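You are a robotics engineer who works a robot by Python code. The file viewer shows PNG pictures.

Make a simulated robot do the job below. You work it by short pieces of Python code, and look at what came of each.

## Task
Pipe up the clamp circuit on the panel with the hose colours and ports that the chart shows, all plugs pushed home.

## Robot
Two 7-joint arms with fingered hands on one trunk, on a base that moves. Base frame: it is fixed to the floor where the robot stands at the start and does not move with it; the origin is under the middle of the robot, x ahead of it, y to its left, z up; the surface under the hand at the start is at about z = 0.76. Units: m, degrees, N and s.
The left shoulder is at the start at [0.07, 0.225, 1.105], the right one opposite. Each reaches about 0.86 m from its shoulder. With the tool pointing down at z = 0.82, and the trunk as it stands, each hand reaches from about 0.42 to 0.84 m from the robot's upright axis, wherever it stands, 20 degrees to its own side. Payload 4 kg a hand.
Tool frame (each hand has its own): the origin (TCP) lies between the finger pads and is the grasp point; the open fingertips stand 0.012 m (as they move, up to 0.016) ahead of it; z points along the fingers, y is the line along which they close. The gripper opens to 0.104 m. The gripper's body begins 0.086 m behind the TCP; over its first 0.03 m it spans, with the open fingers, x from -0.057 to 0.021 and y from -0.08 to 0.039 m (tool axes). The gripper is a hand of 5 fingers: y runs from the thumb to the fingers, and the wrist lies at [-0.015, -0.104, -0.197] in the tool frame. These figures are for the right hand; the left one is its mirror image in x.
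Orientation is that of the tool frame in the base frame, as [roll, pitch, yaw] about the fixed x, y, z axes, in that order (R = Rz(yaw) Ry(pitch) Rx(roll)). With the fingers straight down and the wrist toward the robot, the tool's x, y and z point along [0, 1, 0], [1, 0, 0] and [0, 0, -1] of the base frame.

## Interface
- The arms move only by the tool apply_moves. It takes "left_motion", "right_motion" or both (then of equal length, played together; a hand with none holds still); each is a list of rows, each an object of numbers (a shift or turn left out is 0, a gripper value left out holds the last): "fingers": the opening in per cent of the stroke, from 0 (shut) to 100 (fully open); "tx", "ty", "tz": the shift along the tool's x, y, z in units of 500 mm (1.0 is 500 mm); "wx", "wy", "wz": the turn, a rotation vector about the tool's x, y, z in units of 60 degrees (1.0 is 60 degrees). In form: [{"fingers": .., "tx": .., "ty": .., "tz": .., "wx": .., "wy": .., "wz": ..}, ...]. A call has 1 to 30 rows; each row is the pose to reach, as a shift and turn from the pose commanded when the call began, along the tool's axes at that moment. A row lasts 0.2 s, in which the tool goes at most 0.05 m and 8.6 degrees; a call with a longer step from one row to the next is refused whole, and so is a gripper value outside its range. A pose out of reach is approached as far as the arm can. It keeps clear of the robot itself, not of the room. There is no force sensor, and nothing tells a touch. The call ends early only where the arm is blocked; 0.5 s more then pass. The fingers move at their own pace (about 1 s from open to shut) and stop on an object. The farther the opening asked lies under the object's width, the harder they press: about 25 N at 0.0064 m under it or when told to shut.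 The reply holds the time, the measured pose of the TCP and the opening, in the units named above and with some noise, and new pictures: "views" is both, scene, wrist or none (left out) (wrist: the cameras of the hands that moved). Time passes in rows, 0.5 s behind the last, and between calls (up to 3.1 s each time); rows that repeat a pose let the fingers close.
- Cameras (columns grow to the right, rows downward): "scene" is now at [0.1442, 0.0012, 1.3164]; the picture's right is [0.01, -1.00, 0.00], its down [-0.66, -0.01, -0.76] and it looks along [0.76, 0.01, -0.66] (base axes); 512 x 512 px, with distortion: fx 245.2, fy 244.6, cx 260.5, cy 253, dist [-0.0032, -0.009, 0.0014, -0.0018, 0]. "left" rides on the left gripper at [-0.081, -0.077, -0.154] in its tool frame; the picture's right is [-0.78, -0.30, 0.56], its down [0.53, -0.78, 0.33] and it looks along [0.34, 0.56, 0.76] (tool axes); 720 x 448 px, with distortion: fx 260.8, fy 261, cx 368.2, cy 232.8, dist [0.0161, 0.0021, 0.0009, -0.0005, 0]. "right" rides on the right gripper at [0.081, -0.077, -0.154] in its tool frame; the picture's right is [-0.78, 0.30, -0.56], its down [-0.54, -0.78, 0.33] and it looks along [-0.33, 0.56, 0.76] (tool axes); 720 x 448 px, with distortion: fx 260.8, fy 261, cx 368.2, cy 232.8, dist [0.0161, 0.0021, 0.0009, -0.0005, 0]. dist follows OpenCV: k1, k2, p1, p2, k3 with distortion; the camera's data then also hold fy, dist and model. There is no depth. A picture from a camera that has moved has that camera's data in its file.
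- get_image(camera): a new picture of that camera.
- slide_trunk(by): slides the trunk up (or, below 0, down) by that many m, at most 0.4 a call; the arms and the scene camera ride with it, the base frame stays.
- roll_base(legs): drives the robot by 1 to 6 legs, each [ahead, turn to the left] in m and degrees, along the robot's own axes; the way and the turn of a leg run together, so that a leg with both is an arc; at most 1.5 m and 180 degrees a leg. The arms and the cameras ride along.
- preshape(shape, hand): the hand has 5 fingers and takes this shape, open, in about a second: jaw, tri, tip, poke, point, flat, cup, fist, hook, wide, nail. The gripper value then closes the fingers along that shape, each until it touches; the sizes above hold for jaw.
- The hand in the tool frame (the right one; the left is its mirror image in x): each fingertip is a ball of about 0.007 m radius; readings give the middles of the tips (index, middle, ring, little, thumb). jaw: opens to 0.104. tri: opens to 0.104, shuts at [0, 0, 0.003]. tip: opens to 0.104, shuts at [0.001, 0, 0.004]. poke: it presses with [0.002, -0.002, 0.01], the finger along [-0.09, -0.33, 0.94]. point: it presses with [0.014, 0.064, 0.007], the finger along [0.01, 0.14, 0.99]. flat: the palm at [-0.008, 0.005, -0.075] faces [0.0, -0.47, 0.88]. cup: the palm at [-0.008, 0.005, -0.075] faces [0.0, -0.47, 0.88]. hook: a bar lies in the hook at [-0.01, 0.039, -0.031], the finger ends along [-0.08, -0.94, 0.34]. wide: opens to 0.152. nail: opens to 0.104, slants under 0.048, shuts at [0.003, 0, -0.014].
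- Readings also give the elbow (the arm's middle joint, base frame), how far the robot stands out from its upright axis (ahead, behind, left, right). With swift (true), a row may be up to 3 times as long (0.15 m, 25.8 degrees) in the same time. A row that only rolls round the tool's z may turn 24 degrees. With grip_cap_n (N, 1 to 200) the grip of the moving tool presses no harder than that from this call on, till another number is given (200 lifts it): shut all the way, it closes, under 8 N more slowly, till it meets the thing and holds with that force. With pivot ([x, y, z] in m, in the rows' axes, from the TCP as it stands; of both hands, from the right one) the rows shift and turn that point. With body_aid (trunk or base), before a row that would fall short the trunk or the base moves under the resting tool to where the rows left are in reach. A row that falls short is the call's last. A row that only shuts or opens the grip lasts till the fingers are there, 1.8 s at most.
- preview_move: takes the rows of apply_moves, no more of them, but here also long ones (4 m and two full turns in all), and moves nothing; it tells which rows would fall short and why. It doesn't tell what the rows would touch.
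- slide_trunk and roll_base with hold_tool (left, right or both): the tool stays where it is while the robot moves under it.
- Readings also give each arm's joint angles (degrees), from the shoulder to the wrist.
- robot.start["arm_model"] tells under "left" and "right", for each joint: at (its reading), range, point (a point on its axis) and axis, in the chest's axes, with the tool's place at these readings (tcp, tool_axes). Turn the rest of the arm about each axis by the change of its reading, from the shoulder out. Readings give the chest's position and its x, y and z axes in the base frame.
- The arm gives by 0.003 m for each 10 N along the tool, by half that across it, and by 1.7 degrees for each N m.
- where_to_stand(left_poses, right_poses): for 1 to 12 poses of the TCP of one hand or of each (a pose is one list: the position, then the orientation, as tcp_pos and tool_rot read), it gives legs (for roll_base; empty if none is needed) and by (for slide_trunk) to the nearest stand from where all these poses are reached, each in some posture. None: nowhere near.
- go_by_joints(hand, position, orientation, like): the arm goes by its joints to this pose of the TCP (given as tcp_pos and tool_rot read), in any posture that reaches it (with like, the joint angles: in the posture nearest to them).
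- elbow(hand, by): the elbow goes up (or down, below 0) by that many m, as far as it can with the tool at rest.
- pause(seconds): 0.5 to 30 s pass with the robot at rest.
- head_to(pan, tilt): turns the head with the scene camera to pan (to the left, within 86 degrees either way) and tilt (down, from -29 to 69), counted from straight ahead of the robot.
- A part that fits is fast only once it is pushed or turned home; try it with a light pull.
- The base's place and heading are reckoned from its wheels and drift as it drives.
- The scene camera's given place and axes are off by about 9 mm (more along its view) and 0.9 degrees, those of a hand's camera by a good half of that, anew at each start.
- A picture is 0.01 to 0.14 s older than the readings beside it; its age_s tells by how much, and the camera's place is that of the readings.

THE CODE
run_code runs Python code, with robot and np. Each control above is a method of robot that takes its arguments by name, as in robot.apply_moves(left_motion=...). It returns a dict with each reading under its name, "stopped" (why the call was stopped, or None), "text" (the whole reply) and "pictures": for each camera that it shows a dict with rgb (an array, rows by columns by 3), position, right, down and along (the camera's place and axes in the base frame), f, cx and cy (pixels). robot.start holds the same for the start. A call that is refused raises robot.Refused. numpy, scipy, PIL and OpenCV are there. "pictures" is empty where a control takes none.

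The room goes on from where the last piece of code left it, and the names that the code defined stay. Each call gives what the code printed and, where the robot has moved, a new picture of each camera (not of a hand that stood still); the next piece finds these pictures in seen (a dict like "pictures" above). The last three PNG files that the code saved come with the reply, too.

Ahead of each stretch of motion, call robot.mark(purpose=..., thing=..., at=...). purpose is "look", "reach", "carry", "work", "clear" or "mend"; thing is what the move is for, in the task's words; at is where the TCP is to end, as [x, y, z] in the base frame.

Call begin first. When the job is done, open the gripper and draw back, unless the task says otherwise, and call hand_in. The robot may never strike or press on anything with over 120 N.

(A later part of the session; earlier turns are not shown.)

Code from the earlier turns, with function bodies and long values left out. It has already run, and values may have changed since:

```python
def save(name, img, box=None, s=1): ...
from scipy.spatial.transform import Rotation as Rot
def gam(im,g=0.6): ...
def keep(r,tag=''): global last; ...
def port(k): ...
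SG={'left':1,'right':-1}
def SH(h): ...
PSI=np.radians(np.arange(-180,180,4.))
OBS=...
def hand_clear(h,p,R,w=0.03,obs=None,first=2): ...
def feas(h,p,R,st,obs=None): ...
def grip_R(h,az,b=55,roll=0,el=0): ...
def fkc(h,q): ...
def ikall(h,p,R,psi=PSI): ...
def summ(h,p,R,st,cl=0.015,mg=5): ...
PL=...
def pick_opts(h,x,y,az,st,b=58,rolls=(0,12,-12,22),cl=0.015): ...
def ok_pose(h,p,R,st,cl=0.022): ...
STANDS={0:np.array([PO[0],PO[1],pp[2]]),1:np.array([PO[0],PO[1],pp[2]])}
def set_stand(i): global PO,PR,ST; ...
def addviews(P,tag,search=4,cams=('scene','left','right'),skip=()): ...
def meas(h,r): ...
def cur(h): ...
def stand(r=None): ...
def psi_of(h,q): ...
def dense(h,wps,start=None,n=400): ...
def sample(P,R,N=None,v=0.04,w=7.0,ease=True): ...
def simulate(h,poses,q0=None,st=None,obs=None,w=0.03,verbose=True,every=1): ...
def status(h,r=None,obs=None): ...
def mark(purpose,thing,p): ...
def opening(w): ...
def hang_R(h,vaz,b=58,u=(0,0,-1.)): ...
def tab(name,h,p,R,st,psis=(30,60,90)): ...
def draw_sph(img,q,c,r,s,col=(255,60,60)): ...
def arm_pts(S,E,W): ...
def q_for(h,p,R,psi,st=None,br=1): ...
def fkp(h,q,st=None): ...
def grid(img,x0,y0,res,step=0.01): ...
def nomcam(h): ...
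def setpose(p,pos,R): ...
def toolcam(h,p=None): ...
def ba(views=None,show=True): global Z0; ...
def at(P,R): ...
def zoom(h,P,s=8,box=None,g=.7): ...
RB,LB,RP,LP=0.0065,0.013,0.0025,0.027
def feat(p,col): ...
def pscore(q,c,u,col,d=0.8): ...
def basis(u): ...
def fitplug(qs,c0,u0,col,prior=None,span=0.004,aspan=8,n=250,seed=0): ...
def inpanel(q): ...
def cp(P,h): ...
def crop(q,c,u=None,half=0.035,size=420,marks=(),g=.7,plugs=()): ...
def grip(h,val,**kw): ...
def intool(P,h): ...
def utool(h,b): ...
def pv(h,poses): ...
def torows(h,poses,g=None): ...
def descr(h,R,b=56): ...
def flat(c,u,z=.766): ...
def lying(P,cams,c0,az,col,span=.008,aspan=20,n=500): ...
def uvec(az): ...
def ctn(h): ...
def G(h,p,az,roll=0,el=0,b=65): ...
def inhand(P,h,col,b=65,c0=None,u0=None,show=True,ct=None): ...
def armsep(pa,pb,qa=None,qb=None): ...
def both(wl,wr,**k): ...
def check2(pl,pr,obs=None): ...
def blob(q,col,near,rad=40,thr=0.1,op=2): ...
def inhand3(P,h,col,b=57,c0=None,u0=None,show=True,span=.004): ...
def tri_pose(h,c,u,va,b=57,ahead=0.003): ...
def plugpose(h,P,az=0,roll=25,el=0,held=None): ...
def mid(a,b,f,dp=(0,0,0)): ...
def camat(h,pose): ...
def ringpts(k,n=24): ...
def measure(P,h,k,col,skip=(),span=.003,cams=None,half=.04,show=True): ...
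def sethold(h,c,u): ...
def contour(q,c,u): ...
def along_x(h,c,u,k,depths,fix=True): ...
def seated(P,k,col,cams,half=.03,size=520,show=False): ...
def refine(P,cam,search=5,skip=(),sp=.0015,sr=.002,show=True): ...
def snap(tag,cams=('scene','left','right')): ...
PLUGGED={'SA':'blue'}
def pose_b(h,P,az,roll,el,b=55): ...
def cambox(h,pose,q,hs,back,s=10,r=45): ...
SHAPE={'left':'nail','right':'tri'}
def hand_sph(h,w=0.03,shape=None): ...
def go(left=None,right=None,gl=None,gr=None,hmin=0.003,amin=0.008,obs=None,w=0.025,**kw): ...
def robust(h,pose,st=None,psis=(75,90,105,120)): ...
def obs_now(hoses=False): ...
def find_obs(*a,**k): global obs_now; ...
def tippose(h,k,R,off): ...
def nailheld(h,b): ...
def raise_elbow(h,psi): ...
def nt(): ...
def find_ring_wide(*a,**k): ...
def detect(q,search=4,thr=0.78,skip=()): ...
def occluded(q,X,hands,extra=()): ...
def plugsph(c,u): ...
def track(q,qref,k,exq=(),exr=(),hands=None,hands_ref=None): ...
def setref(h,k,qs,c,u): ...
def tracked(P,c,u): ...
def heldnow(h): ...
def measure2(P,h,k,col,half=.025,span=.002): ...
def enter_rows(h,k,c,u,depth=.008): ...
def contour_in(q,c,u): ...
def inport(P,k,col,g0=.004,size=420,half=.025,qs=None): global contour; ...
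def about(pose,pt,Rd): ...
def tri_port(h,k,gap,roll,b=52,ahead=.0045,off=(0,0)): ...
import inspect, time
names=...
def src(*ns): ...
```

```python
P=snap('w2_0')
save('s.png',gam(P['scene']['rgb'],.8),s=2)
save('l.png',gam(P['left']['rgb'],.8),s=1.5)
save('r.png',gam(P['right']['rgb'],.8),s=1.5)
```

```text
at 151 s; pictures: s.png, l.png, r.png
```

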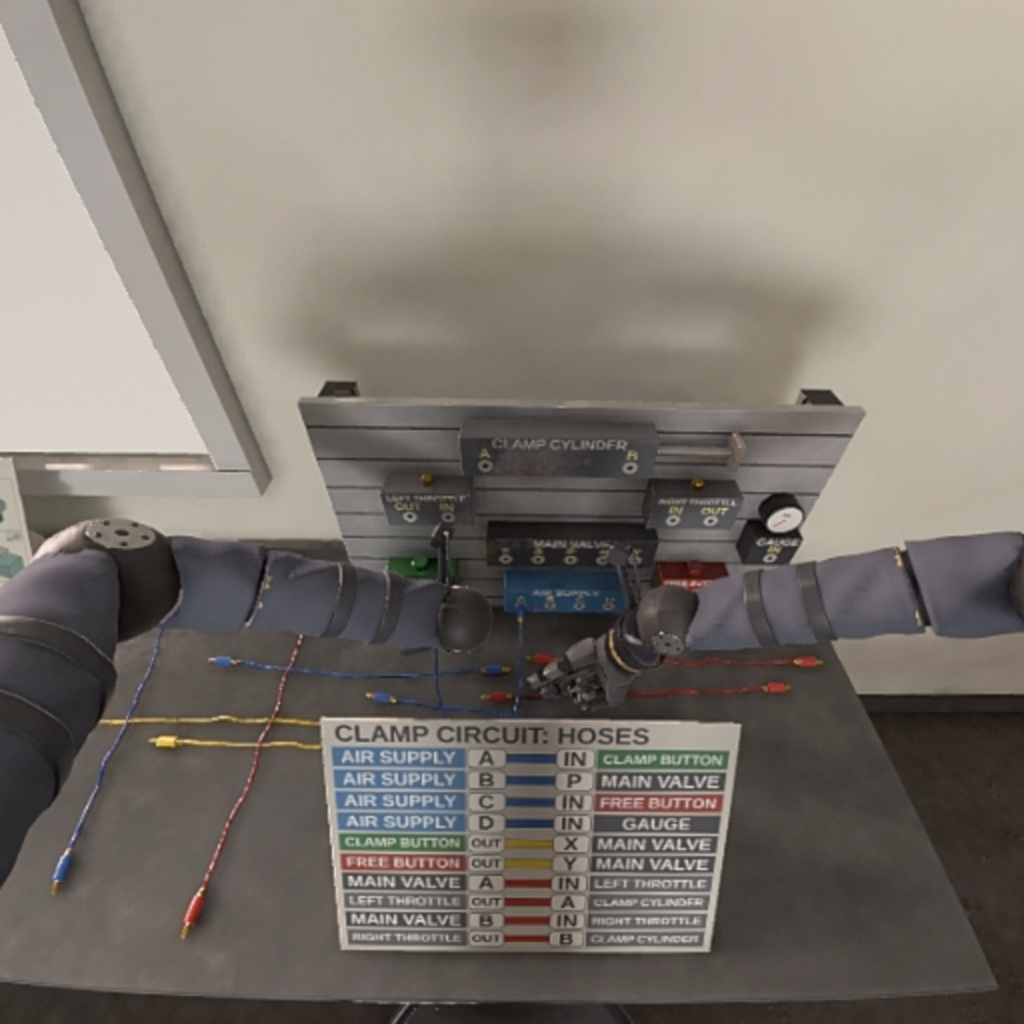

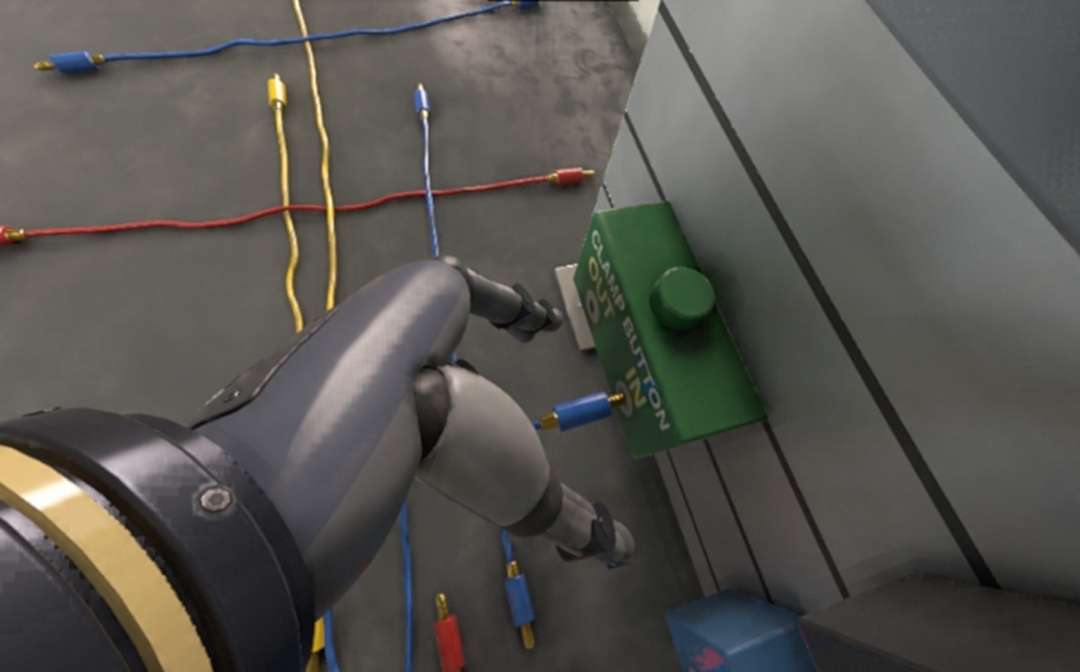

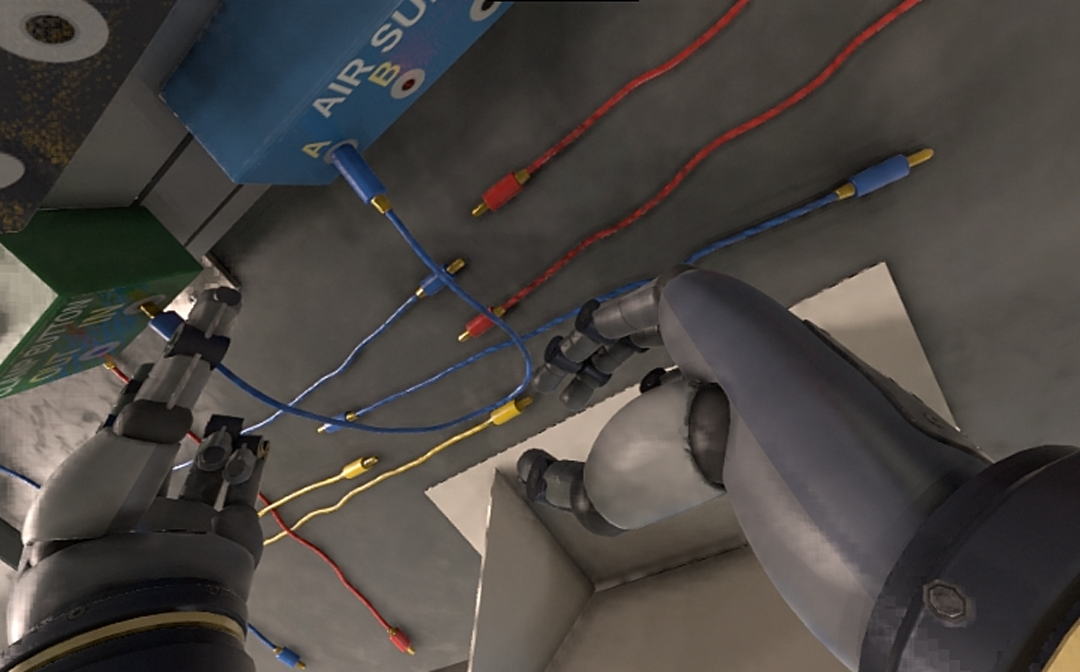

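```python
c,u,im=inport(P,'GI','blue',g0=.008)
save('a.png',im)
tp=tri_port('left','GI',.0087,15,off=(-.0005,-.0015))
print(tp[0].round(4),cur('left')[0].round(4),Rot.from_matrix(tp[1]@cur('left')[1].T).as_rotvec(degrees=True).round(1))
print(hand_clear('left',*tp,.03,obs_now(),first=0), c, u, port('GI'))
print(last['left_fingertips'])
```

```text
track [-0.2  0.  -0.1] ncc 0.96
track [-0.1  0.1  0.1] ncc 0.97
GI gap 8.7 az 1.5 el 4.1 centre off [-0.4 -1.7] [49.0, 15.0]
[-0.0284  0.1082  0.8788] [-0.0305  0.1087  0.8803] [ 0. -0.  0.]
(np.float64(0.013265310856341618), 'gb', np.int64(0)) [-0.0217  0.1076  0.8759] [0.9971 0.0262 0.071 ] [0.     0.108  0.8776]
[[-0.0081, 0.0567, 0.0036], [0.0083, 0.0528, 0.0044], [0.0247, -0.0076, -0.0562], [0.0362, -0.0082, -0.0617], [-0.0007, -0.0577, 0.0027]]
at 151 s; pictures: a.png
```

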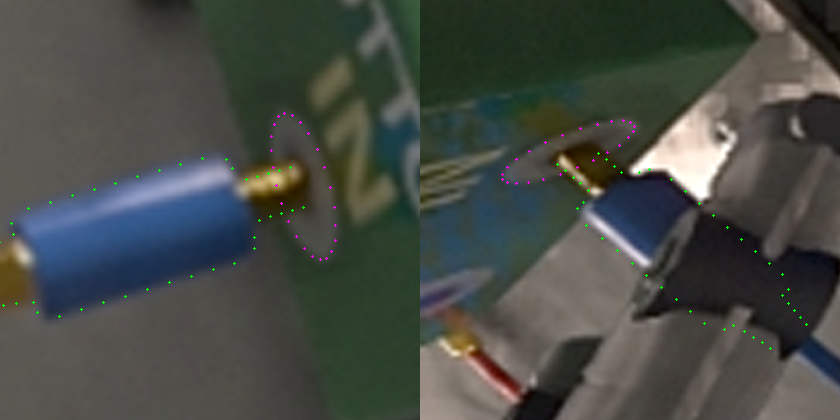

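```python
tp=tri_port('left','GI',.0087,15,off=(-.0005,-.0017))
mark('reach','blue hose plug at clamp button IN',tp[0])
p0=cur('left')
rows=[mid(p0,tp,f) for f in (.4,.8,1,1)]
ok=go(left=rows+[tp]*5,gl=[opening(w) for w in (.07,.05,.034,.026)]+[0]*5,grip_cap_n=6,hmin=.002)
print(ok,last['left_grip_width'],last['left_fingertips'])
P=snap('gi1');c,u,im=inport(P,'GI','blue',g0=.008);save('a.png',im)
```

```text
left at [-0.0284  0.1082  0.8786] err [0.4 0.2 0.4] [ 0.  -0.   0.1] q [  76.   18. -118.   86. -140.   80.   16.] psi 106 arm 62 chart w 0.0063 z 1.305 t 155.5
True 0.0063 [[-0.0085, 0.0112, 0.0052], [0.0097, 0.0104, 0.0045], [0.0249, -0.0068, -0.0616], [0.0356, -0.0071, -0.0678], [-0.0003, -0.0121, 0.0027]]
track [-0.7  0.4  0. ] ncc 0.95
track [-0.2  0.1  0.1] ncc 0.97
GI gap 9.5 az -0.0 el 6.2 centre off [ 0.3 -2.5] [29.0, 16.0]
at 156 s; pictures: scene, left, a.png
```

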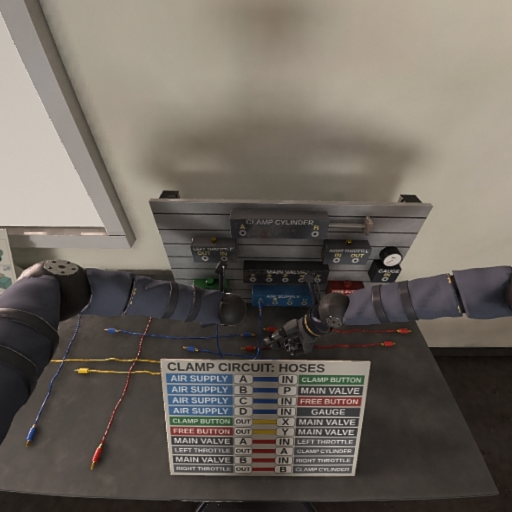

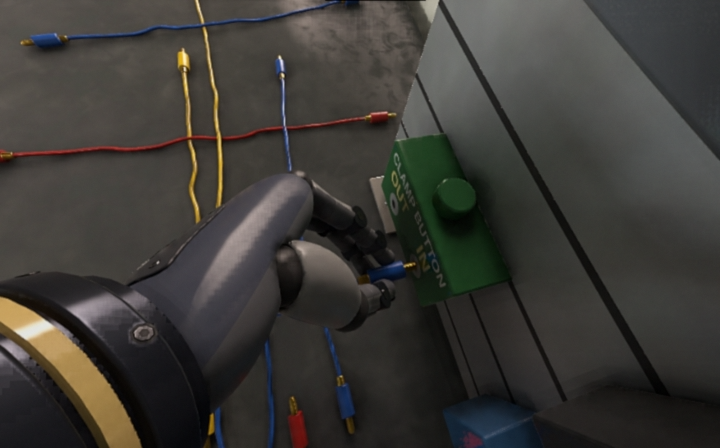

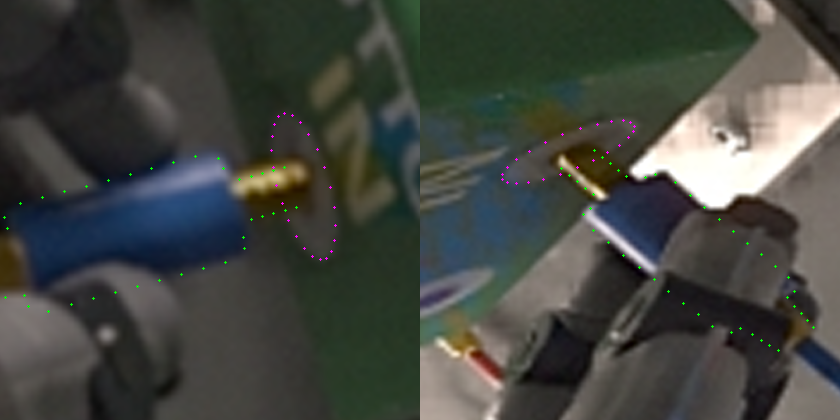

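```python
def rot_u(u,v=np.array([1.,0,0]),f=1.):
    a=np.cross(u,v);s=np.linalg.norm(a);return np.eye(3) if s<1e-9 else Rot.from_rotvec(a/s*np.arctan2(s,u@v)*f).as_matrix()
K=port('GI');ex=np.array([1.,0,0])
p1=about(cur('left'),K+.002*ex,rot_u(u,f=.9))
print((p1[0]-cur('left')[0])*1e3)
mark('work','push blue plug home in clamp button IN',p1[0]+.012*ex)
rows=[mid(cur('left'),p1,.5),(p1[0]+.001*ex,p1[1]),(p1[0]+.003*ex,p1[1]),(p1[0]+.005*ex,p1[1])]
ok=go(left=rows,gl=0,grip_cap_n=10,hmin=.002)
print(ok,last['left_grip_width'],last['left_fingertips'])
P=snap('gi2');c,u,im=inport(P,'GI','blue',g0=.005);save('a.png',im)
```

```text
[ 0.2432 -0.0207  2.938 ]
left at [-0.0232  0.1082  0.8815] err [-1.4  0.8  0.3] [ 0.  -0.2  0.2] q [  77.   18. -116.   83. -133.   80.   10.] psi 105 arm 83 chart w 0.0065 z 1.305 t 156.7
True 0.0065 [[-0.009, 0.009, 0.0044], [0.009, 0.0101, 0.0045], [0.0251, -0.0048, -0.0651], [0.0373, -0.0048, -0.0705], [0.0006, -0.0118, 0.0025]]
track [-1.   0.3  0.1] ncc 0.82
track [-0.2  0.3  0.1] ncc 0.96
GI gap 6.1 az -0.1 el 0.7 centre off [0.3 0. ] [26.0, 19.0]
at 157 s; pictures: scene, left, a.png
```

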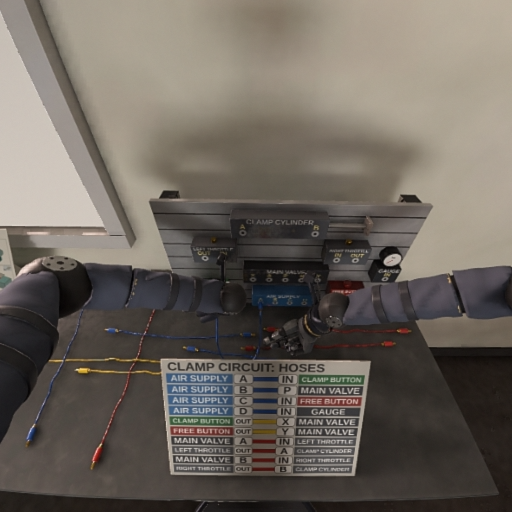

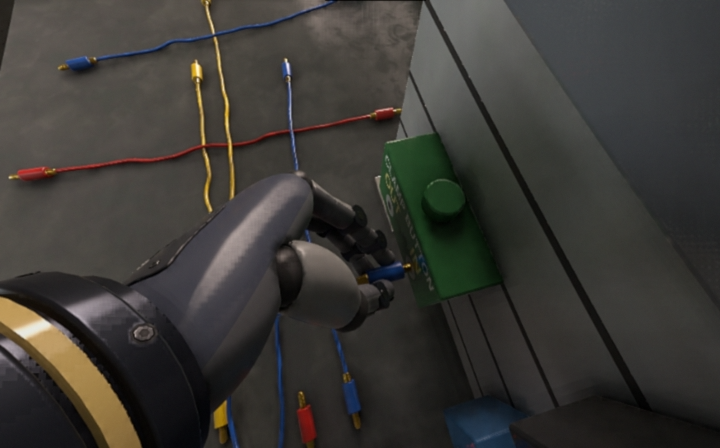

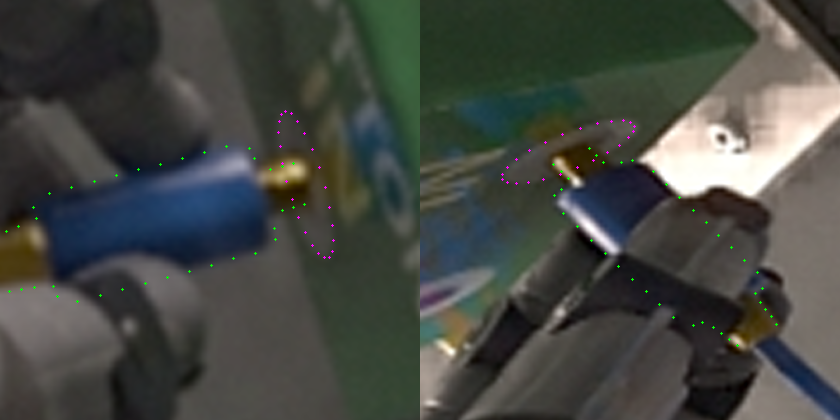

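```python
p,R=cur('left')
rows=[(p+np.array([d,-.0002,0]),R) for d in (.002,.005,.008,.0105)]
ok=go(left=rows,gl=0,grip_cap_n=14,hmin=-.003)
print(ok,last['left_grip_width'],last['left_fingertips'])
P=snap('gi3');c,u,im=inport(P,'GI','blue',g0=.002);save('a.png',im)
```

```text
left at [-0.0127  0.108   0.8815] err [-4.6  1.   0.4] [0.1 0.1 0.4] q [  77.   17. -115.   81. -132.   79.    8.] psi 105 arm 87 chart w 0.0052 z 1.304 t 157.9
True 0.0052 [[-0.0081, 0.0097, 0.0054], [0.0086, 0.0099, 0.0048], [0.0251, -0.0048, -0.0651], [0.0373, -0.0048, -0.0705], [0.0006, -0.0118, 0.0025]]
track [-0.8  0.2 -0.1] ncc 0.78
track [-0.4  0.5  0.7] ncc 0.93
GI gap -0.3 az -1.0 el 0.9 centre off [ 0.2 -0.3] [13.0, 12.0]
at 158 s; pictures: scene, left, a.png
```

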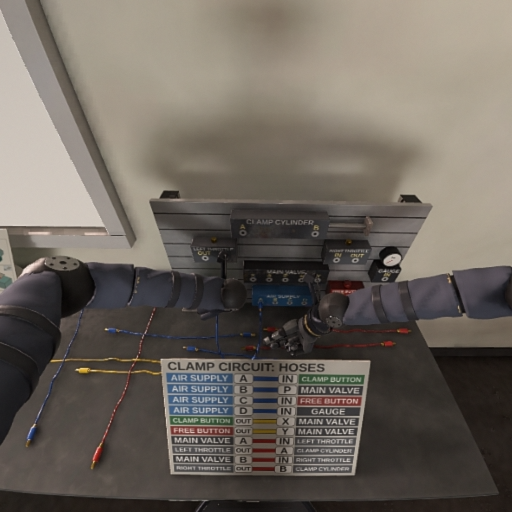

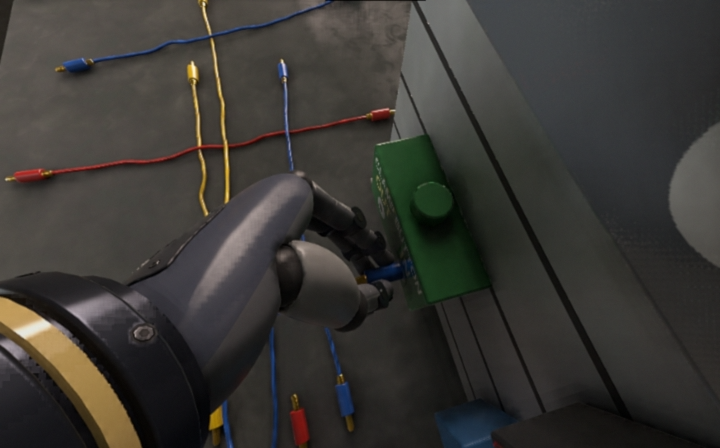

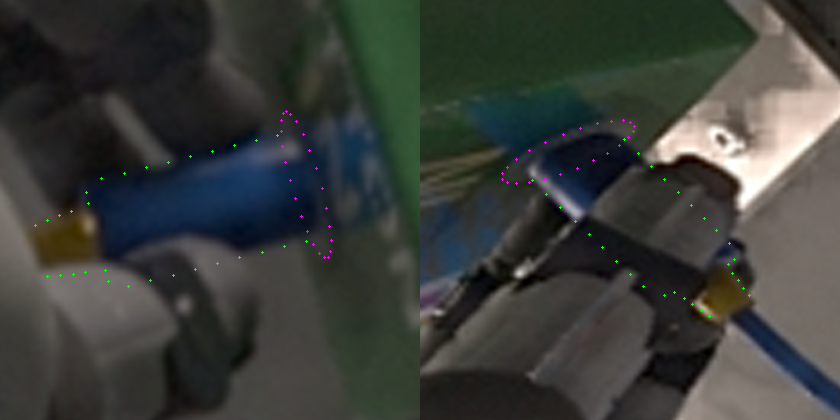

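```python
p,R=cur('left')
mark('work','light pull on blue plug in clamp button IN',p-.0075*ex)
rows=[(p+np.array([d,0,0]),R) for d in (-.004,-.0075)]
ok=go(left=rows,gl=0,hmin=-.003)
print(ok,last['left_grip_width'])
P=snap('gi4');c,u,im=inport(P,'GI','blue',g0=.002);save('a.png',im)
```

```text
left at [-0.0202  0.108   0.8815] err [ 0.8 -0.2  0. ] [ 0.1 -0.1  0.2] q [  77.   18. -115.   82. -133.   79.    9.] psi 105 arm 85 chart w 0.0053 z 1.304 t 158.6
True 0.0053
track [0.2 0.7 0.3] ncc 0.74
track [0.1 0.2 0.2] ncc 0.95
GI gap -0.5 az -0.8 el -0.4 centre off [0.2 0.1] [14.0, 15.0]
at 159 s; pictures: scene, a.png
```

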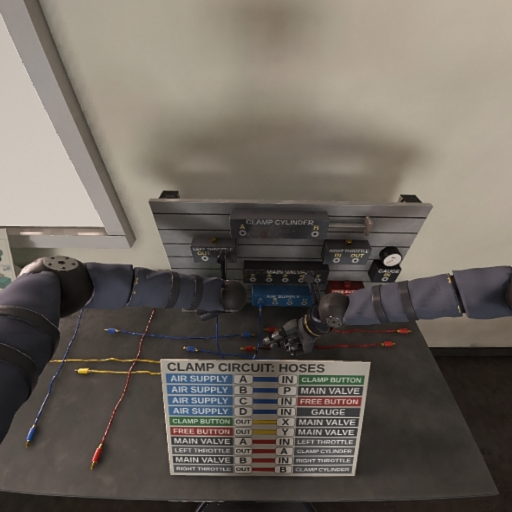

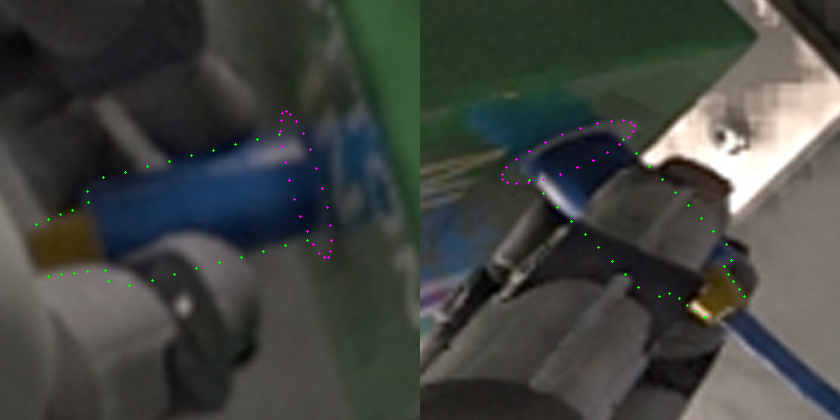

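```python
p,R=cur('left')
ok=go(left=[(p+np.array([-.002,0,0]),R)],gl=0,hmin=-.003)
print(ok,last['left_grip_width'])
P=snap('gi5');c,u,im=inport(P,'GI','blue',g0=.002);save('a.png',im)
```

```text
left at [-0.0222  0.108   0.8815] err [2.6 0.6 0.1] [ 0.1 -0.3  0.2] q [  77.   18. -116.   82. -133.   79.    9.] psi 105 arm 85 chart w 0.0051 z 1.304 t 159.1
True 0.0051
track [0.  0.4 0.2] ncc 0.74
track [0.5 0.  0.3] ncc 0.93
GI gap -0.4 az -0.7 el -0.6 centre off [0.2 0.1] [15.0, 14.0]
at 159 s; pictures: scene, a.png
```

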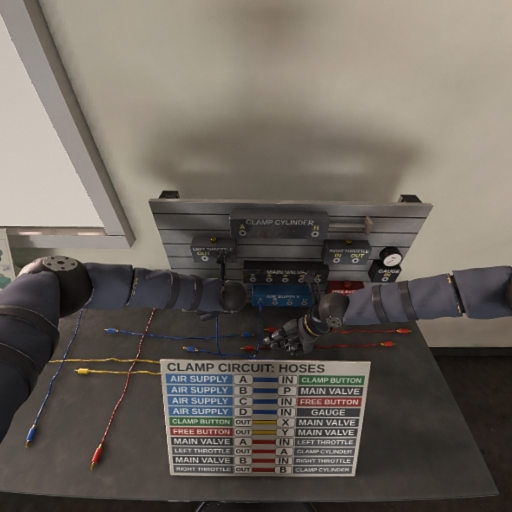

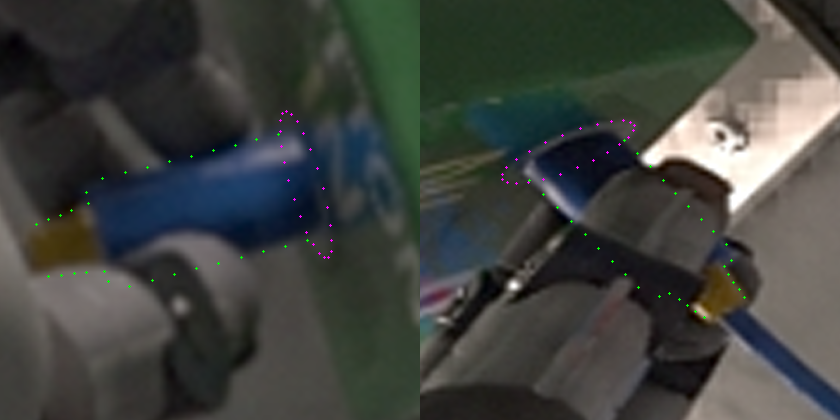

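```python
PLUGGED['GI']='blue'
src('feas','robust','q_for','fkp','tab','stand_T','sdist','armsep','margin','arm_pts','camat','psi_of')
print(SH('left'),SH('right'),STANDS)
print([ (j['range']) for j in robot.start['arm_model']['left']['joints']] if 'joints' in robot.start['arm_model']['left'] else robot.start['arm_model']['left'])
print(last['text'])
```

```text
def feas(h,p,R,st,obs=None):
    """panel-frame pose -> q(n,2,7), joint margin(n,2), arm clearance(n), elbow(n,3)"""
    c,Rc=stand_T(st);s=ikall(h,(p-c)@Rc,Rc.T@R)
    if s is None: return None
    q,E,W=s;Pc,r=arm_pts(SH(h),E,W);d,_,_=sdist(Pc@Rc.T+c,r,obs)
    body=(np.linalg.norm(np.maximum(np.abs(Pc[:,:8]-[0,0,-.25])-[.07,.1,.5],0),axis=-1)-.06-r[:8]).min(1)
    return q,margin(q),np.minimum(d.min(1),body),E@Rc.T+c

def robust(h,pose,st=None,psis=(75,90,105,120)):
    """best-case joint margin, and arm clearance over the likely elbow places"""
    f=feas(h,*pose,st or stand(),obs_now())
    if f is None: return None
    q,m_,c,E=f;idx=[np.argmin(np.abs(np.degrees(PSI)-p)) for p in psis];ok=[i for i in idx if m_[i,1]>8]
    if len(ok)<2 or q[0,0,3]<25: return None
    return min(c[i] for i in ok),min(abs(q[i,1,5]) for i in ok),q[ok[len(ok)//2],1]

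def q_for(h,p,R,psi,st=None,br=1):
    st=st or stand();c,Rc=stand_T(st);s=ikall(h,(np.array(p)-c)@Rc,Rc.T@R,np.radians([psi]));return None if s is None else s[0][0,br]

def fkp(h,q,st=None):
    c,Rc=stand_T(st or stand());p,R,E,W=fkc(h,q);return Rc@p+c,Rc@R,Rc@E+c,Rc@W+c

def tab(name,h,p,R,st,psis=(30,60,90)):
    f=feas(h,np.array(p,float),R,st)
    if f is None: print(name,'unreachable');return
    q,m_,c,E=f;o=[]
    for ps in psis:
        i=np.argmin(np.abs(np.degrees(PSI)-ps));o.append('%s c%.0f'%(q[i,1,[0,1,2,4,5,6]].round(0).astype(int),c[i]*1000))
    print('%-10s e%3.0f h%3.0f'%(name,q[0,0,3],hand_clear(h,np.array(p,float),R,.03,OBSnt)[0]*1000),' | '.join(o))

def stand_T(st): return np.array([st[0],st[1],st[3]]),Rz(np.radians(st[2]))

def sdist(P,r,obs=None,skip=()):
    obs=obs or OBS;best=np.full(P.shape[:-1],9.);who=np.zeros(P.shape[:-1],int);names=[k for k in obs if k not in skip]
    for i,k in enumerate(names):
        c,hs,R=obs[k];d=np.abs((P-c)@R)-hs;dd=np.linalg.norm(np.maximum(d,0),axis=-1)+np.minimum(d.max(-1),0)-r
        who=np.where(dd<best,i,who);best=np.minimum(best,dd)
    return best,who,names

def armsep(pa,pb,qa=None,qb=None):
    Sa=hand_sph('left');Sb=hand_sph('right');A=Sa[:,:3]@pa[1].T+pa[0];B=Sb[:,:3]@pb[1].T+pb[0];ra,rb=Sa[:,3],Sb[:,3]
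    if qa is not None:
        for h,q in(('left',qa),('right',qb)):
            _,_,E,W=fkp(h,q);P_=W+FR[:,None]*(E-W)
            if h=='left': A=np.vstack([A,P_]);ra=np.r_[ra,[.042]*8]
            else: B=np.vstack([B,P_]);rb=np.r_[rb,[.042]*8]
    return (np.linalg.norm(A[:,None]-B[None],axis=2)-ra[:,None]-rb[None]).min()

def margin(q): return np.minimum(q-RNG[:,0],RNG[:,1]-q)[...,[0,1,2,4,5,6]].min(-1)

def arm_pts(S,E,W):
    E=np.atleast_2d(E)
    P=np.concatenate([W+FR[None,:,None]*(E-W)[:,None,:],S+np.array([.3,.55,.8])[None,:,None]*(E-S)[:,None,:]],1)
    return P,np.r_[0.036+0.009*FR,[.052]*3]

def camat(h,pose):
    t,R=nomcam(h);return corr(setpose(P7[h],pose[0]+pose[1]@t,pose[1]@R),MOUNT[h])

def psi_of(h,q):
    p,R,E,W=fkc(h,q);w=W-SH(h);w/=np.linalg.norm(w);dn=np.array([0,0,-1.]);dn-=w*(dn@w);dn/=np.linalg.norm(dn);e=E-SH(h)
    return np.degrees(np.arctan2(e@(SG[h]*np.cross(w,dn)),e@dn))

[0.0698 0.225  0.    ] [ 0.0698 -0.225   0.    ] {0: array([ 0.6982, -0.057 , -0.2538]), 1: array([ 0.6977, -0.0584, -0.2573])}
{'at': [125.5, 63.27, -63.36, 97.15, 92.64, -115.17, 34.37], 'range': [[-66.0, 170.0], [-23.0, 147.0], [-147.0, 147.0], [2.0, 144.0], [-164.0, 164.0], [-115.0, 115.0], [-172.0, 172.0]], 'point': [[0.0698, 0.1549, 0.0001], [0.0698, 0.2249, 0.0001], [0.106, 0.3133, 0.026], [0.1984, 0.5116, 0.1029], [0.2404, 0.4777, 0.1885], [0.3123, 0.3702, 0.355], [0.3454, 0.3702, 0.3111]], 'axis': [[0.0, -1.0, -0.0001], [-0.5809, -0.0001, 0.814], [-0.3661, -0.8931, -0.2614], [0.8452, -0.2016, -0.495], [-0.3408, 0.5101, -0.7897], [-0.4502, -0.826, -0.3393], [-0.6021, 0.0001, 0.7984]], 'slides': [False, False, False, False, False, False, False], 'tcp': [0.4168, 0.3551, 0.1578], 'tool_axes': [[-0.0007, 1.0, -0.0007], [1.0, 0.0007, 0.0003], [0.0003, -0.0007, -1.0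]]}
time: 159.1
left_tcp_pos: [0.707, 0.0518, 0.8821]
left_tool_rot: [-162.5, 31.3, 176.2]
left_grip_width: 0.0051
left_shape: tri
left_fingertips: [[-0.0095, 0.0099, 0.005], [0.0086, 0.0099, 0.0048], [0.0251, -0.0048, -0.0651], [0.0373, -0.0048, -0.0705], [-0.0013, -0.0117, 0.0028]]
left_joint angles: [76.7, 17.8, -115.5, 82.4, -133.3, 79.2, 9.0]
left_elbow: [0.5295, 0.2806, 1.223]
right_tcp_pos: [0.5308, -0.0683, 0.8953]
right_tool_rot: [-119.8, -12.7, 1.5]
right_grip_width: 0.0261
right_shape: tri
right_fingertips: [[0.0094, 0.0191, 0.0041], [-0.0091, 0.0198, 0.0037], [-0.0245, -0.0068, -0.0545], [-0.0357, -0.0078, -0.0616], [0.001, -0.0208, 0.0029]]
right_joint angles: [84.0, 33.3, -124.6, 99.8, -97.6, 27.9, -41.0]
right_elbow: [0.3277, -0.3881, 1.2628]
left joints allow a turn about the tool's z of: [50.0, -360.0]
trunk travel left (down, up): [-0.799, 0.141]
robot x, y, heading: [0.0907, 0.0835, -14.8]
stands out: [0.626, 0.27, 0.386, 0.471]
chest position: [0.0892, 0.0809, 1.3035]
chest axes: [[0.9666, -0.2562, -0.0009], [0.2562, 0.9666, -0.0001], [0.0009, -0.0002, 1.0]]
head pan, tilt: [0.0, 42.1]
at 159 s; pictures: none, as the robot has not moved
```

```python
PSD=np.degrees(PSI)
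def rng_(h,pose,st,obs=None,mg=10,cl=.02):
    f=feas(h,*pose,st,obs or obs_now())
    if f is None: return 'X'
    q,m_,c,E=f;ok=(m_[:,1]>mg)&(c>cl)&(np.abs(q[:,1,5])>12)&(PSD>-30)
    if not ok.any(): return '-(e%.0f)'%q[0,0,3]
    return '%.0f..%.0f(e%.0f)'%(PSD[ok].min(),PSD[ok].max(),q[0,0,3])
jobs=[('left','SC',15),('right','FI',20),('left','SD',10),('right','GA',25),('left','Y',25),('right','FO',10),('left','GO',25),('right','X',25),('left','P',20),('right','SB',5),('left','SB',5),('right','P',20),('left','LI',20),('right','MA',10),('left','MB',10),('right','RI',20),('left','LO',20),('right','CA',20),('left','CB',20),('right','RO',20)]
sts=[(-.623,-.02,0,1.305),(-.623,-.02,-10,1.305),(-.623,-.02,-20,1.305),(-.623,-.1,0,1.305),(-.623,-.22,0,1.305),(-.623,-.02,0,1.40),(-.623,-.02,-15,1.40)]
print(' '*14,sts)
for h,k,ro in jobs:
    print('%-5s %-3s %2d'%(h,k,ro),' '.join('%-16s'%rng_(h,tri_port(h,k,0,ro),st) for st in sts),'hand %.0f %s'%(lambda a:(a[0]*1e3,a[1]))(hand_clear(h,*tri_port(h,k,0,ro),.013,obs_now())))
```

```text
[(-0.623, -0.02, 0, 1.305), (-0.623, -0.02, -10, 1.305), (-0.623, -0.02, -20, 1.305), (-0.623, -0.1, 0, 1.305), (-0.623, -0.22, 0, 1.305), (-0.623, -0.02, 0, 1.4), (-0.623, -0.02, -15, 1.4)]
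left  SC  15 -(e32)           76..120(e52)     76..124(e66)     80..120(e58)     88..124(e77)     X                80..108(e30)     hand 10 sup
right FI  20 92..124(e92)     88..128(e82)     80..128(e71)     92..124(e91)     -4..128(e84)     112..132(e76)    96..128(e59)     hand 10 fb
left  SD  10 X                -(e21)           76..124(e47)     -(e38)           84..124(e67)     X                X                hand 10 sup
right GA  25 60..120(e100)    60..124(e91)     56..128(e80)     68..120(e103)    -8..128(e101)    80..128(e89)     72..128(e75)     hand 10 ga
left  Y   25 -(e44)           64..116(e60)     64..132(e74)     68..116(e67)     68..132(e88)     -(e11)           72..124(e53)     hand 10 mv
right FO  10 100..124(e90)    96..128(e80)     92..128(e68)     92..124(e86)     84..128(e72)     108..128(e73)    100..124(e55)    hand 10 fb
left  GO  25 84..124(e91)     92..124(e100)    100..124(e107)   88..124(e93)     80..128(e88)     96..124(e75)     116..128(e88)    hand 10 gb
right X   25 68..136(e81)     68..112(e69)     -(e56)           68..112(e65)     X                76..128(e69)     -(e48)           hand 10 mv
left  P   20 68..116(e67)     68..136(e79)     80..132(e90)     72..136(e82)     76..128(e96)     72..96(e53)      0..128(e73)      hand 10 mv
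right SB   5 84..124(e63)     -(e49)           -(e29)           -(e45)           X                88..112(e36)     X                hand 10 sup
left  SB   5 -(e36)           80..124(e54)     80..124(e68)     84..124(e59)     92..124(e76)     X                84..120(e32)     hand 9 pSA
right P   20 72..132(e91)     72..136(e81)     72..112(e69)     72..136(e81)     -(e54)           -4..128(e80)     80..120(e62)     hand 10 mv
left  LI  20 76..136(e100)    84..128(e109)    88..120(e118)    -8..128(e106)    -16..120(e108)   -4..128(e93)     -4..124(e107)    hand 10 lt
right MA  10 76..132(e80)     76..112(e68)     -(e55)           72..112(e64)     X                8..124(e67)      -(e45)           hand 10 mv
left  MB  10 -(e43)           80..116(e60)     92..132(e73)     76..116(e66)     76..132(e87)     X                76..120(e51)     hand 10 mv
right RI  20 -8..128(e107)    64..132(e97)     64..140(e87)     -4..132(e102)    80..140(e89)     -12..124(e100)   76..132(e85)     hand 10 rt
left  LO  20 -4..132(e104)    -12..124(e113)   84..116(e121)    -12..124(e108)   -24..116(e106)   -8..128(e97)     -4..120(e110)    hand 10 lt
right CA  20 92..148(e82)     84..100(e70)     -(e57)           -(e64)           X                80..140(e80)     -(e61)           hand 10 cyl
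left  CB  20 -(e61)           100..144(e74)    104..144(e86)    92..144(e80)     92..144(e98)     -(e58)           88..140(e78)     hand 10 cyl
right RO  20 -12..124(e108)   -8..128(e98)     64..136(e88)     -8..128(e106)    80..136(e96)     -16..124(e101)   76..128(e86)     hand 10 rt
at 159 s; pictures: none, as the robot has not moved
```

```python
SH0=dict(SHAPE)
def rng2(h,pose,st,br,obs=None,mg=10,cl=.02):
    f=feas(h,*pose,st,obs or obs_now())
    if f is None: return 'X'
    q,m_,c,E=f;ok=(m_[:,br]>mg)&(c>cl)&(np.abs(q[:,br,5])>12)&(PSD>-30)
    if not ok.any(): return '-(e%.0f)'%q[0,0,3]
    return '%.0f..%.0f(e%.0f)'%(PSD[ok].min(),PSD[ok].max(),q[0,0,3])
sts=[(-.623,-.02,0,1.305),(-.623,-.02,-18,1.305),(-.623,-.02,-18,1.25),(-.623,-.02,-18,1.2),(-.623,-.02,-18,1.15),(-.623,-.02,0,1.2)]
SHAPE.update(left='nail',right='nail')
for h,n,az in [('left','B3l',-95),('left','B4l',-90),('left','B4r',-90),('left','B1n',-170),('left','Y1r',-90),('left','Y2l',-90),('left','Y2r',-90),('left','R1n',177),('right','R2r',90),('right','R3r',90),('right','B3r',85),('right','R2l',90),('right','R3l',90)]:
    x,y,_=PL[n];ps=G(h,[x,y,.7652],az,0,0,64)
    print('%-5s %-4s'%(h,n),' '.join('%-16s'%rng2(h,ps,st,1) for st in sts),'hand %.0f %s'%(lambda a:(a[0]*1e3,a[1]))(hand_clear(h,*ps,.025,nt())))
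SHAPE.update(SH0)
```

```text
left  B3l  -4..136(e79)     4..148(e89)      4..140(e100)     60..128(e108)    52..108(e115)    48..104(e99)     hand 59 chartbase
left  B4l  X                -24..176(e28)    -20..164(e49)    -20..148(e61)    -20..120(e69)    -20..140(e53)    hand 172 other
left  B4r  -(e71)           -(e86)           -(e97)           -(e106)          -(e113)          -(e92)           hand 36 pGI
left  B1n  X                X                80..176(e30)     88..176(e47)     96..176(e57)     84..152(e46)     hand 158 other
left  Y1r  4..136(e89)      16..152(e96)     16..144(e107)    60..136(e115)    52..100(e123)    44..92(e108)     hand 35 chartbase
left  Y2l  -20..160(e50)    -20..176(e51)    -20..176(e65)    -12..172(e75)    4..84(e82)       -20..140(e74)    hand 197 other
left  Y2r  -(e94)           -(e103)          -(e114)          -(e123)          -(e132)          -(e114)          hand -21 chart
left  R1n  56..148(e75)     64..172(e79)     72..156(e90)     76..160(e99)     80..176(e106)    68..132(e95)     hand 129 chart
right R2r  -24..152(e50)    -28..144(e20)    -20..136(e46)    -16..136(e58)    -16..132(e66)    -20..136(e74)    hand 49 foot2
right R3r  X                X                X                X                -16..136(e28)    -20..144(e46)    hand 61 foot2
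right B3r  48..136(e91)     48..128(e79)     36..88(e90)      32..92(e98)      24..100(e105)    36..80(e110)     hand 7 chartbase
right R2l  -(e75)           -(e57)           -(e70)           -(e79)           -(e86)           -(e95)           hand 34 pSA
right R3l  -(e65)           -(e40)           -(e56)           -(e67)           -(e75)           -(e86)           hand 2 sup
at 159 s; pictures: none, as the robot has not moved
```

```python
st=stand()
SHAPE.update(left='tri',right='tri')
print('right high')
for el in (0,20,40):
  for az in (-20,0,20,40):
    print('el',el,'az',az,' '.join('%-16s'%rng2('right',pose_b('right',[-.15,-.02,1.39],az,ro,el,50),st,1) for ro in (0,20,40,60,80)))
print('left hang')
for P_ in ([-.19,-.02,.97],[-.19,.05,.97],[-.19,-.02,1.05],[-.19,.15,.97],[-.17,.24,.97]):
    print(P_,' '.join('%-16s'%(rng2('left',tri_pose('left',P_,[0,0,-1],va),st,1)+' h%.0f'%(hand_clear('left',*tri_pose('left',P_,[0,0,-1],va),.1,obs_now(),first=0)[0]*1e3)) for va in (90,105,120,135,150,165,180)))
```

```text
right high
el 0 az -20 -(e74)           148..164(e84)    120..156(e96)    100..148(e108)   76..140(e120)   
el 0 az 0 152..164(e90)    132..156(e96)    104..148(e103)   80..140(e111)    56..132(e120)   
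el 0 az 20 132..156(e103)   112..148(e104)   88..140(e106)    64..136(e109)    40..132(e113)   
el 0 az 40 112..148(e112)   92..144(e108)    72..140(e105)    56..140(e103)    36..132(e102)   
el 20 az -20 -(e84)           152..164(e95)    128..156(e107)   108..152(e119)   88..144(e130)   
el 20 az 0 156..164(e102)   132..156(e110)   108..148(e118)   84..140(e125)    52..136(e132)   
el 20 az 20 136..156(e116)   112..148(e120)   84..140(e123)    52..132(e125)    24..128(e126)   
el 20 az 40 108..148(e126)   80..140(e124)    56..132(e121)    32..132(e118)    16..124(e114)   
el 40 az -20 -(e91)           160..160(e103)   144..160(e116)   124..156(e128)   96..156(e137)   
el 40 az 0 164..164(e109)   144..160(e119)   120..152(e129)   84..148(e136)    44..132(e140)   
el 40 az 20 144..160(e125)   116..152(e131)   76..144(e136)    28..136(e136)    -4..108(e134)   
el 40 az 40 112..152(e136)   64..144(e137)    28..136(e134)    4..116(e128)     -8..120(e121)   
left hang
[-0.19, -0.02, 0.97] 36..128(e80) h-6 32..128(e92) h-10 32..124(e103) h-10 36..120(e113) h-15 4..120(e121) h-19 4..116(e126) h-21 -(e128) h-24    
[-0.19, 0.05, 0.97] 48..128(e81) h-6 32..124(e92) h-10 16..124(e103) h-10 0..120(e113) h-15 4..88(e122) h-19 0..116(e128) h-21 4..112(e132) h-24
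[-0.19, -0.02, 1.05] 40..128(e88) h18 24..124(e99) h17 8..124(e111) h17 -4..120(e121) h20 4..120(e129) h25 4..60(e135) h33  -(e138) h42     
[-0.19, 0.15, 0.97] 68..128(e78) h-5 48..124(e88) h-10 32..124(e98) h-10 16..120(e108) h-10 4..116(e118) h-19 4..88(e126) h-21 4..116(e132) h-21
[-0.17, 0.24, 0.97] 96..132(e63) h70 68..128(e74) h58 48..124(e85) h44 28..120(e96) h29 16..120(e106) h24 0..116(e116) h33 4..116(e124) h20
at 159 s; pictures: none, as the robot has not moved
```

```python
SHAPE.update(left='nail',right='tri')
print('left high nail at (-.19,.08,1.52); rolls 0,20,40,60')
for el in (-60,-40,-20,0,20):
  for az in (-150,-120,-90,-60,-30,0):
    print('el',el,'az',az,' '.join('%-16s'%rng2('left',G('left',[-.19,.08,1.52],az,ro,el,64),st,1) for ro in (0,20,40,60)))
print('right high tri; rolls 20,40,60,80')
for el in (0,20,40):
  for az in (0,20,40):
    print('el',el,'az',az,' '.join('%-16s'%rng2('right',pose_b('right',[-.16,0,1.5],az,ro,el,50),st,1) for ro in (20,40,60,80)))
print('right hang')
for P_ in ([-.2,.08,1.08],[-.2,0,1.08],[-.17,.08,1.08]):
    print(P_,' '.join('%-16s'%(rng2('right',tri_pose('right',P_,[0,0,-1],-va),st,1)+' h%.0f'%(hand_clear('right',*tri_pose('right',P_,[0,0,-1],-va),.1,obs_now(),first=0)[0]*1e3)) for va in (75,90,105,120,135,150)))
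SHAPE.update(SH0)
```

```text
left high nail at (-.19,.08,1.52); rolls 0,20,40,60
el -60 az -150 -(e98)           -(e90)           -(e79)           -(e67)          
el -60 az -120 112..132(e94)    140..140(e81)    -(e65)           -(e49)          
el -60 az -90 -(e83)           -(e67)           -(e49)           -(e29)          
el -60 az -60 -(e68)           -(e50)           -(e32)           -(e12)          
el -60 az -30 -(e49)           -(e33)           -(e22)           -(e28)          
el -60 az 0 -(e27)           -(e20)           -(e31)           -(e48)          
el -40 az -150 -(e87)           -(e77)           -(e65)           -(e52)          
el -40 az -120 92..120(e89)     124..136(e74)    -(e58)           -(e39)          
el -40 az -90 124..132(e85)    -(e68)           -(e51)           -(e33)          
el -40 az -60 -(e76)           -(e60)           -(e46)           -(e37)          
el -40 az -30 -(e62)           -(e51)           -(e46)           -(e48)          
el -40 az 0 -(e47)           -(e44)           -(e50)           -(e61)          
el -20 az -150 -(e78)           -(e65)           -(e51)           -(e36)          
el -20 az -120 72..116(e87)     104..132(e70)    -(e53)           -(e34)          
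el -20 az -90 96..120(e90)     116..128(e73)    -(e57)           -(e42)          
el -20 az -60 128..132(e87)    -(e73)           -(e62)           -(e54)          
el -20 az -30 -(e78)           -(e70)           -(e66)           -(e67)          
el -20 az 0 -(e65)           -(e64)           -(e68)           104..124(e77)   
el 0 az -150 128..128(e72)    -(e56)           -(e39)           -(e16)          
el 0 az -120 48..112(e87)     80..128(e70)     -(e53)           -(e34)          
el 0 az -90 68..108(e97)     80..116(e81)     108..136(e66)    -(e53)          
el 0 az -60 100..120(e99)    96..116(e88)     92..120(e77)     96..128(e70)    
el 0 az -30 -(e93)           120..124(e88)    100..120(e84)    76..112(e84)    
el 0 az 0 -(e81)           -(e82)           116..124(e86)    80..112(e93)    
el 20 az -150 44..68(e70)      -(e52)           -(e33)           X               
el 20 az -120 28..108(e90)     56..120(e74)     -(e57)           -(e40)          
el 20 az -90 40..100(e105)    44..108(e91)     60..124(e77)     92..128(e64)    
el 20 az -60 76..112(e112)    60..104(e102)    52..108(e93)     48..116(e85)    
el 20 az -30 124..132(e109)   96..120(e105)    72..108(e102)    48..100(e100)   
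el 20 az 0 -(e96)           -(e99)           104..120(e103)   72..108(e108)   
right high tri; rolls 20,40,60,80
el 0 az 0 148..152(e74)    120..144(e82)    92..136(e92)     64..128(e103)   
el 0 az 20 128..144(e83)    100..140(e86)    76..132(e91)     48..128(e97)    
el 0 az 40 104..140(e88)    84..136(e85)     64..136(e85)     44..136(e87)    
el 20 az 0 144..152(e92)    116..144(e100)   92..136(e109)    60..132(e117)   
el 20 az 20 116..144(e102)   92..136(e106)    60..128(e109)    32..124(e112)   
el 20 az 40 88..136(e107)    64..128(e105)    40..124(e103)    20..128(e102)   
el 40 az 0 148..152(e106)   120..148(e115)   92..140(e122)    48..132(e128)   
el 40 az 20 116..144(e117)   84..136(e121)    48..128(e124)    12..124(e124)   
el 40 az 40 76..136(e123)    44..128(e121)    16..124(e117)    0..128(e113)    
right hang
[-0.2, 0.08, 1.08] 48..136(e71) h23 28..136(e85) h42 20..132(e98) h42 -4..132(e110) h43 0..132(e119) h45 4..132(e126) h48
[-0.2, 0, 1.08] 56..132(e79) h23 36..128(e91) h42 20..128(e103) h42 8..124(e114) h43 -4..100(e124) h45 4..120(e132) h48
[-0.17, 0.08, 1.08] 96..136(e61) h-3 28..136(e77) h30 28..132(e91) h53 -4..132(e103) h53 -4..132(e114) h56 4..132(e121) h58
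at 159 s; pictures: none, as the robot has not moved
```

```python
P=snap('pre3')
c,az,im=lying(P,['left','right'],PL['B3l'],85,'blue')
c,az,im2=lying(P,['right'],PL['B3l'],85,'blue')
save('a.png',np.hstack([im,im2]))
def vdir(h,R,b=52):
    b=np.radians(b);return R@np.array([-SG[h]*np.cos(b),0,-np.sin(b)])
def udir(h,R,b=52):
    b=np.radians(b);return R@np.array([-SG[h]*np.sin(b),0,np.cos(b)])
p,R=cur('left');print(udir('left',R),vdir('left',R))
def hover(h,c,az,back=.035,up=.05,b=64): return G(h,np.array([c[0],c[1],.7652+up])-back*uvec(az),az,0,0,b)
print(uvec(-95))
hv=hover('left',PL['B3l'],-95)
n0=(p+[.0025,0,0],R)
w1=(n0[0]+.03*vdir('left',R)+[-.008,0,0],R)
w2=pose_b('left',[-.075,.165,.915],-40,18,0,56)
pl=sample(*dense('left',[w1,w2,hv],start=n0))
wait=tri_pose('right',[-.225,-.01,1.09],[0,0,-1],-120)
pr=sample(*dense('right',[mid(cur('right'),wait,.35,(.02,0,.04)),wait]),N=len(pl)+3)
simulate('left',pl,obs=obs_now(),every=2);simulate('right',pr,obs=obs_now(),every=2);print(len(pl),len(pr))
```

```text
plug [-0.1197  0.194   0.766 ] az 82.2 [-0.0, 71.0]
plug [-0.1197  0.1942  0.766 ] az 82.2 [71.0]
[ 0.9953  0.0007 -0.0968] [0.0933 0.2589 0.9614]
[-0.0872 -0.9962  0.    ]
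0 [-0.021  0.111  0.894] q [  77.   19. -114.   85. -133.   81.    8.] psi 104 mg 31 arm 91 hand 8 pGI step 2
2 [-0.034  0.126  0.912] q [  79.   27. -114.   94. -137.   78.    3.] psi 104 mg 27 arm 87 hand 19 gb step 5
4 [-0.052  0.143  0.914] q [  79.   36. -114.  103. -145.   70.   -7.] psi 104 mg 19 arm 72 hand 29 gb step 5
6 [-0.068  0.158  0.915] q [  77.   46. -113.  107. -150.   60.  -19.] psi 104 mg 14 arm 66 hand 39 gb step 7
8 [-0.081  0.172  0.913] q [  75.   52. -111.  109. -153.   50.  -33.] psi 104 mg 11 arm 75 hand 47 gb step 6
10 [-0.092  0.185  0.899] q [  70.   57. -108.  108. -158.   41.  -46.] psi 104 mg 6 arm 82 hand 55 gb step 7
12 [-0.102  0.198  0.874] q [  62.   59. -102.  103. -161.   31.  -61.] psi 104 mg 3 arm 94 hand 63 gb step 8
14 [-0.11   0.21   0.841] q [  53.   59.  -96.   97. -159.   20.  -80.] psi 104 mg 5 arm 112 hand 63 chart step 10
16 [-0.115  0.219  0.808] q [  52.   57.  -98.   89. -153.    9.  -96.] psi 108 mg 11 arm 131 hand 33 table step 5
17 [-0.116  0.221  0.801] q [  51.   56.  -97.   87. -146.    7. -105.] psi 108 mg 18 arm 135 hand 26 table step 10
0 [-0.159 -0.049  0.902] q [  84.   34. -123.  100.  -95.   30.  -41.] psi 112 mg 24 arm 69 hand 51 chart step 2
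2 [-0.159 -0.046  0.935] q [  88.   34. -122.  102.  -83.   34.  -39.] psi 112 mg 25 arm 97 hand 54 chart step 7
4 [-0.161 -0.042  0.97 ] q [  92.   35. -121.  103.  -70.   37.  -35.] psi 112 mg 26 arm 127 hand 45 cyl step 6
6 [-0.162 -0.038  0.998] q [  95.   36. -121.  103.  -59.   40.  -30.] psi 112 mg 26 arm 127 hand 31 chart step 5
8 [-0.165 -0.034  1.019] q [  97.   36. -120.  103.  -50.   42.  -24.] psi 112 mg 27 arm 124 hand 32 chart step 5
10 [-0.17  -0.03   1.039] q [  98.   37. -120.  104.  -41.   42.  -17.] psi 112 mg 27 arm 127 hand 36 chart step 4
12 [-0.179 -0.026  1.057] q [ 100.   38. -121.  106.  -34.   41.   -9.] psi 112 mg 26 arm 135 hand 35 chart step 4
14 [-0.19  -0.023  1.073] q [ 102.   40. -121.  109.  -27.   39.   -1.] psi 112 mg 26 arm 147 hand 37 chart step 4
16 [-0.203 -0.019  1.085] q [ 103.   42. -122.  113.  -20.   34.    6.] psi 112 mg 25 arm 163 hand 46 chart step 4
18 [-0.218 -0.015  1.093] q [ 104.   43. -123.  118.  -14.   29.   13.] psi 112 mg 24 arm 172 hand 52 chart step 3
20 [-0.227 -0.013  1.095] q [ 104.   44. -124.  120.  -10.   25.   15.] psi 112 mg 23 arm 168 hand 55 chart step 1
18 21
at 159 s; pictures: a.png
```

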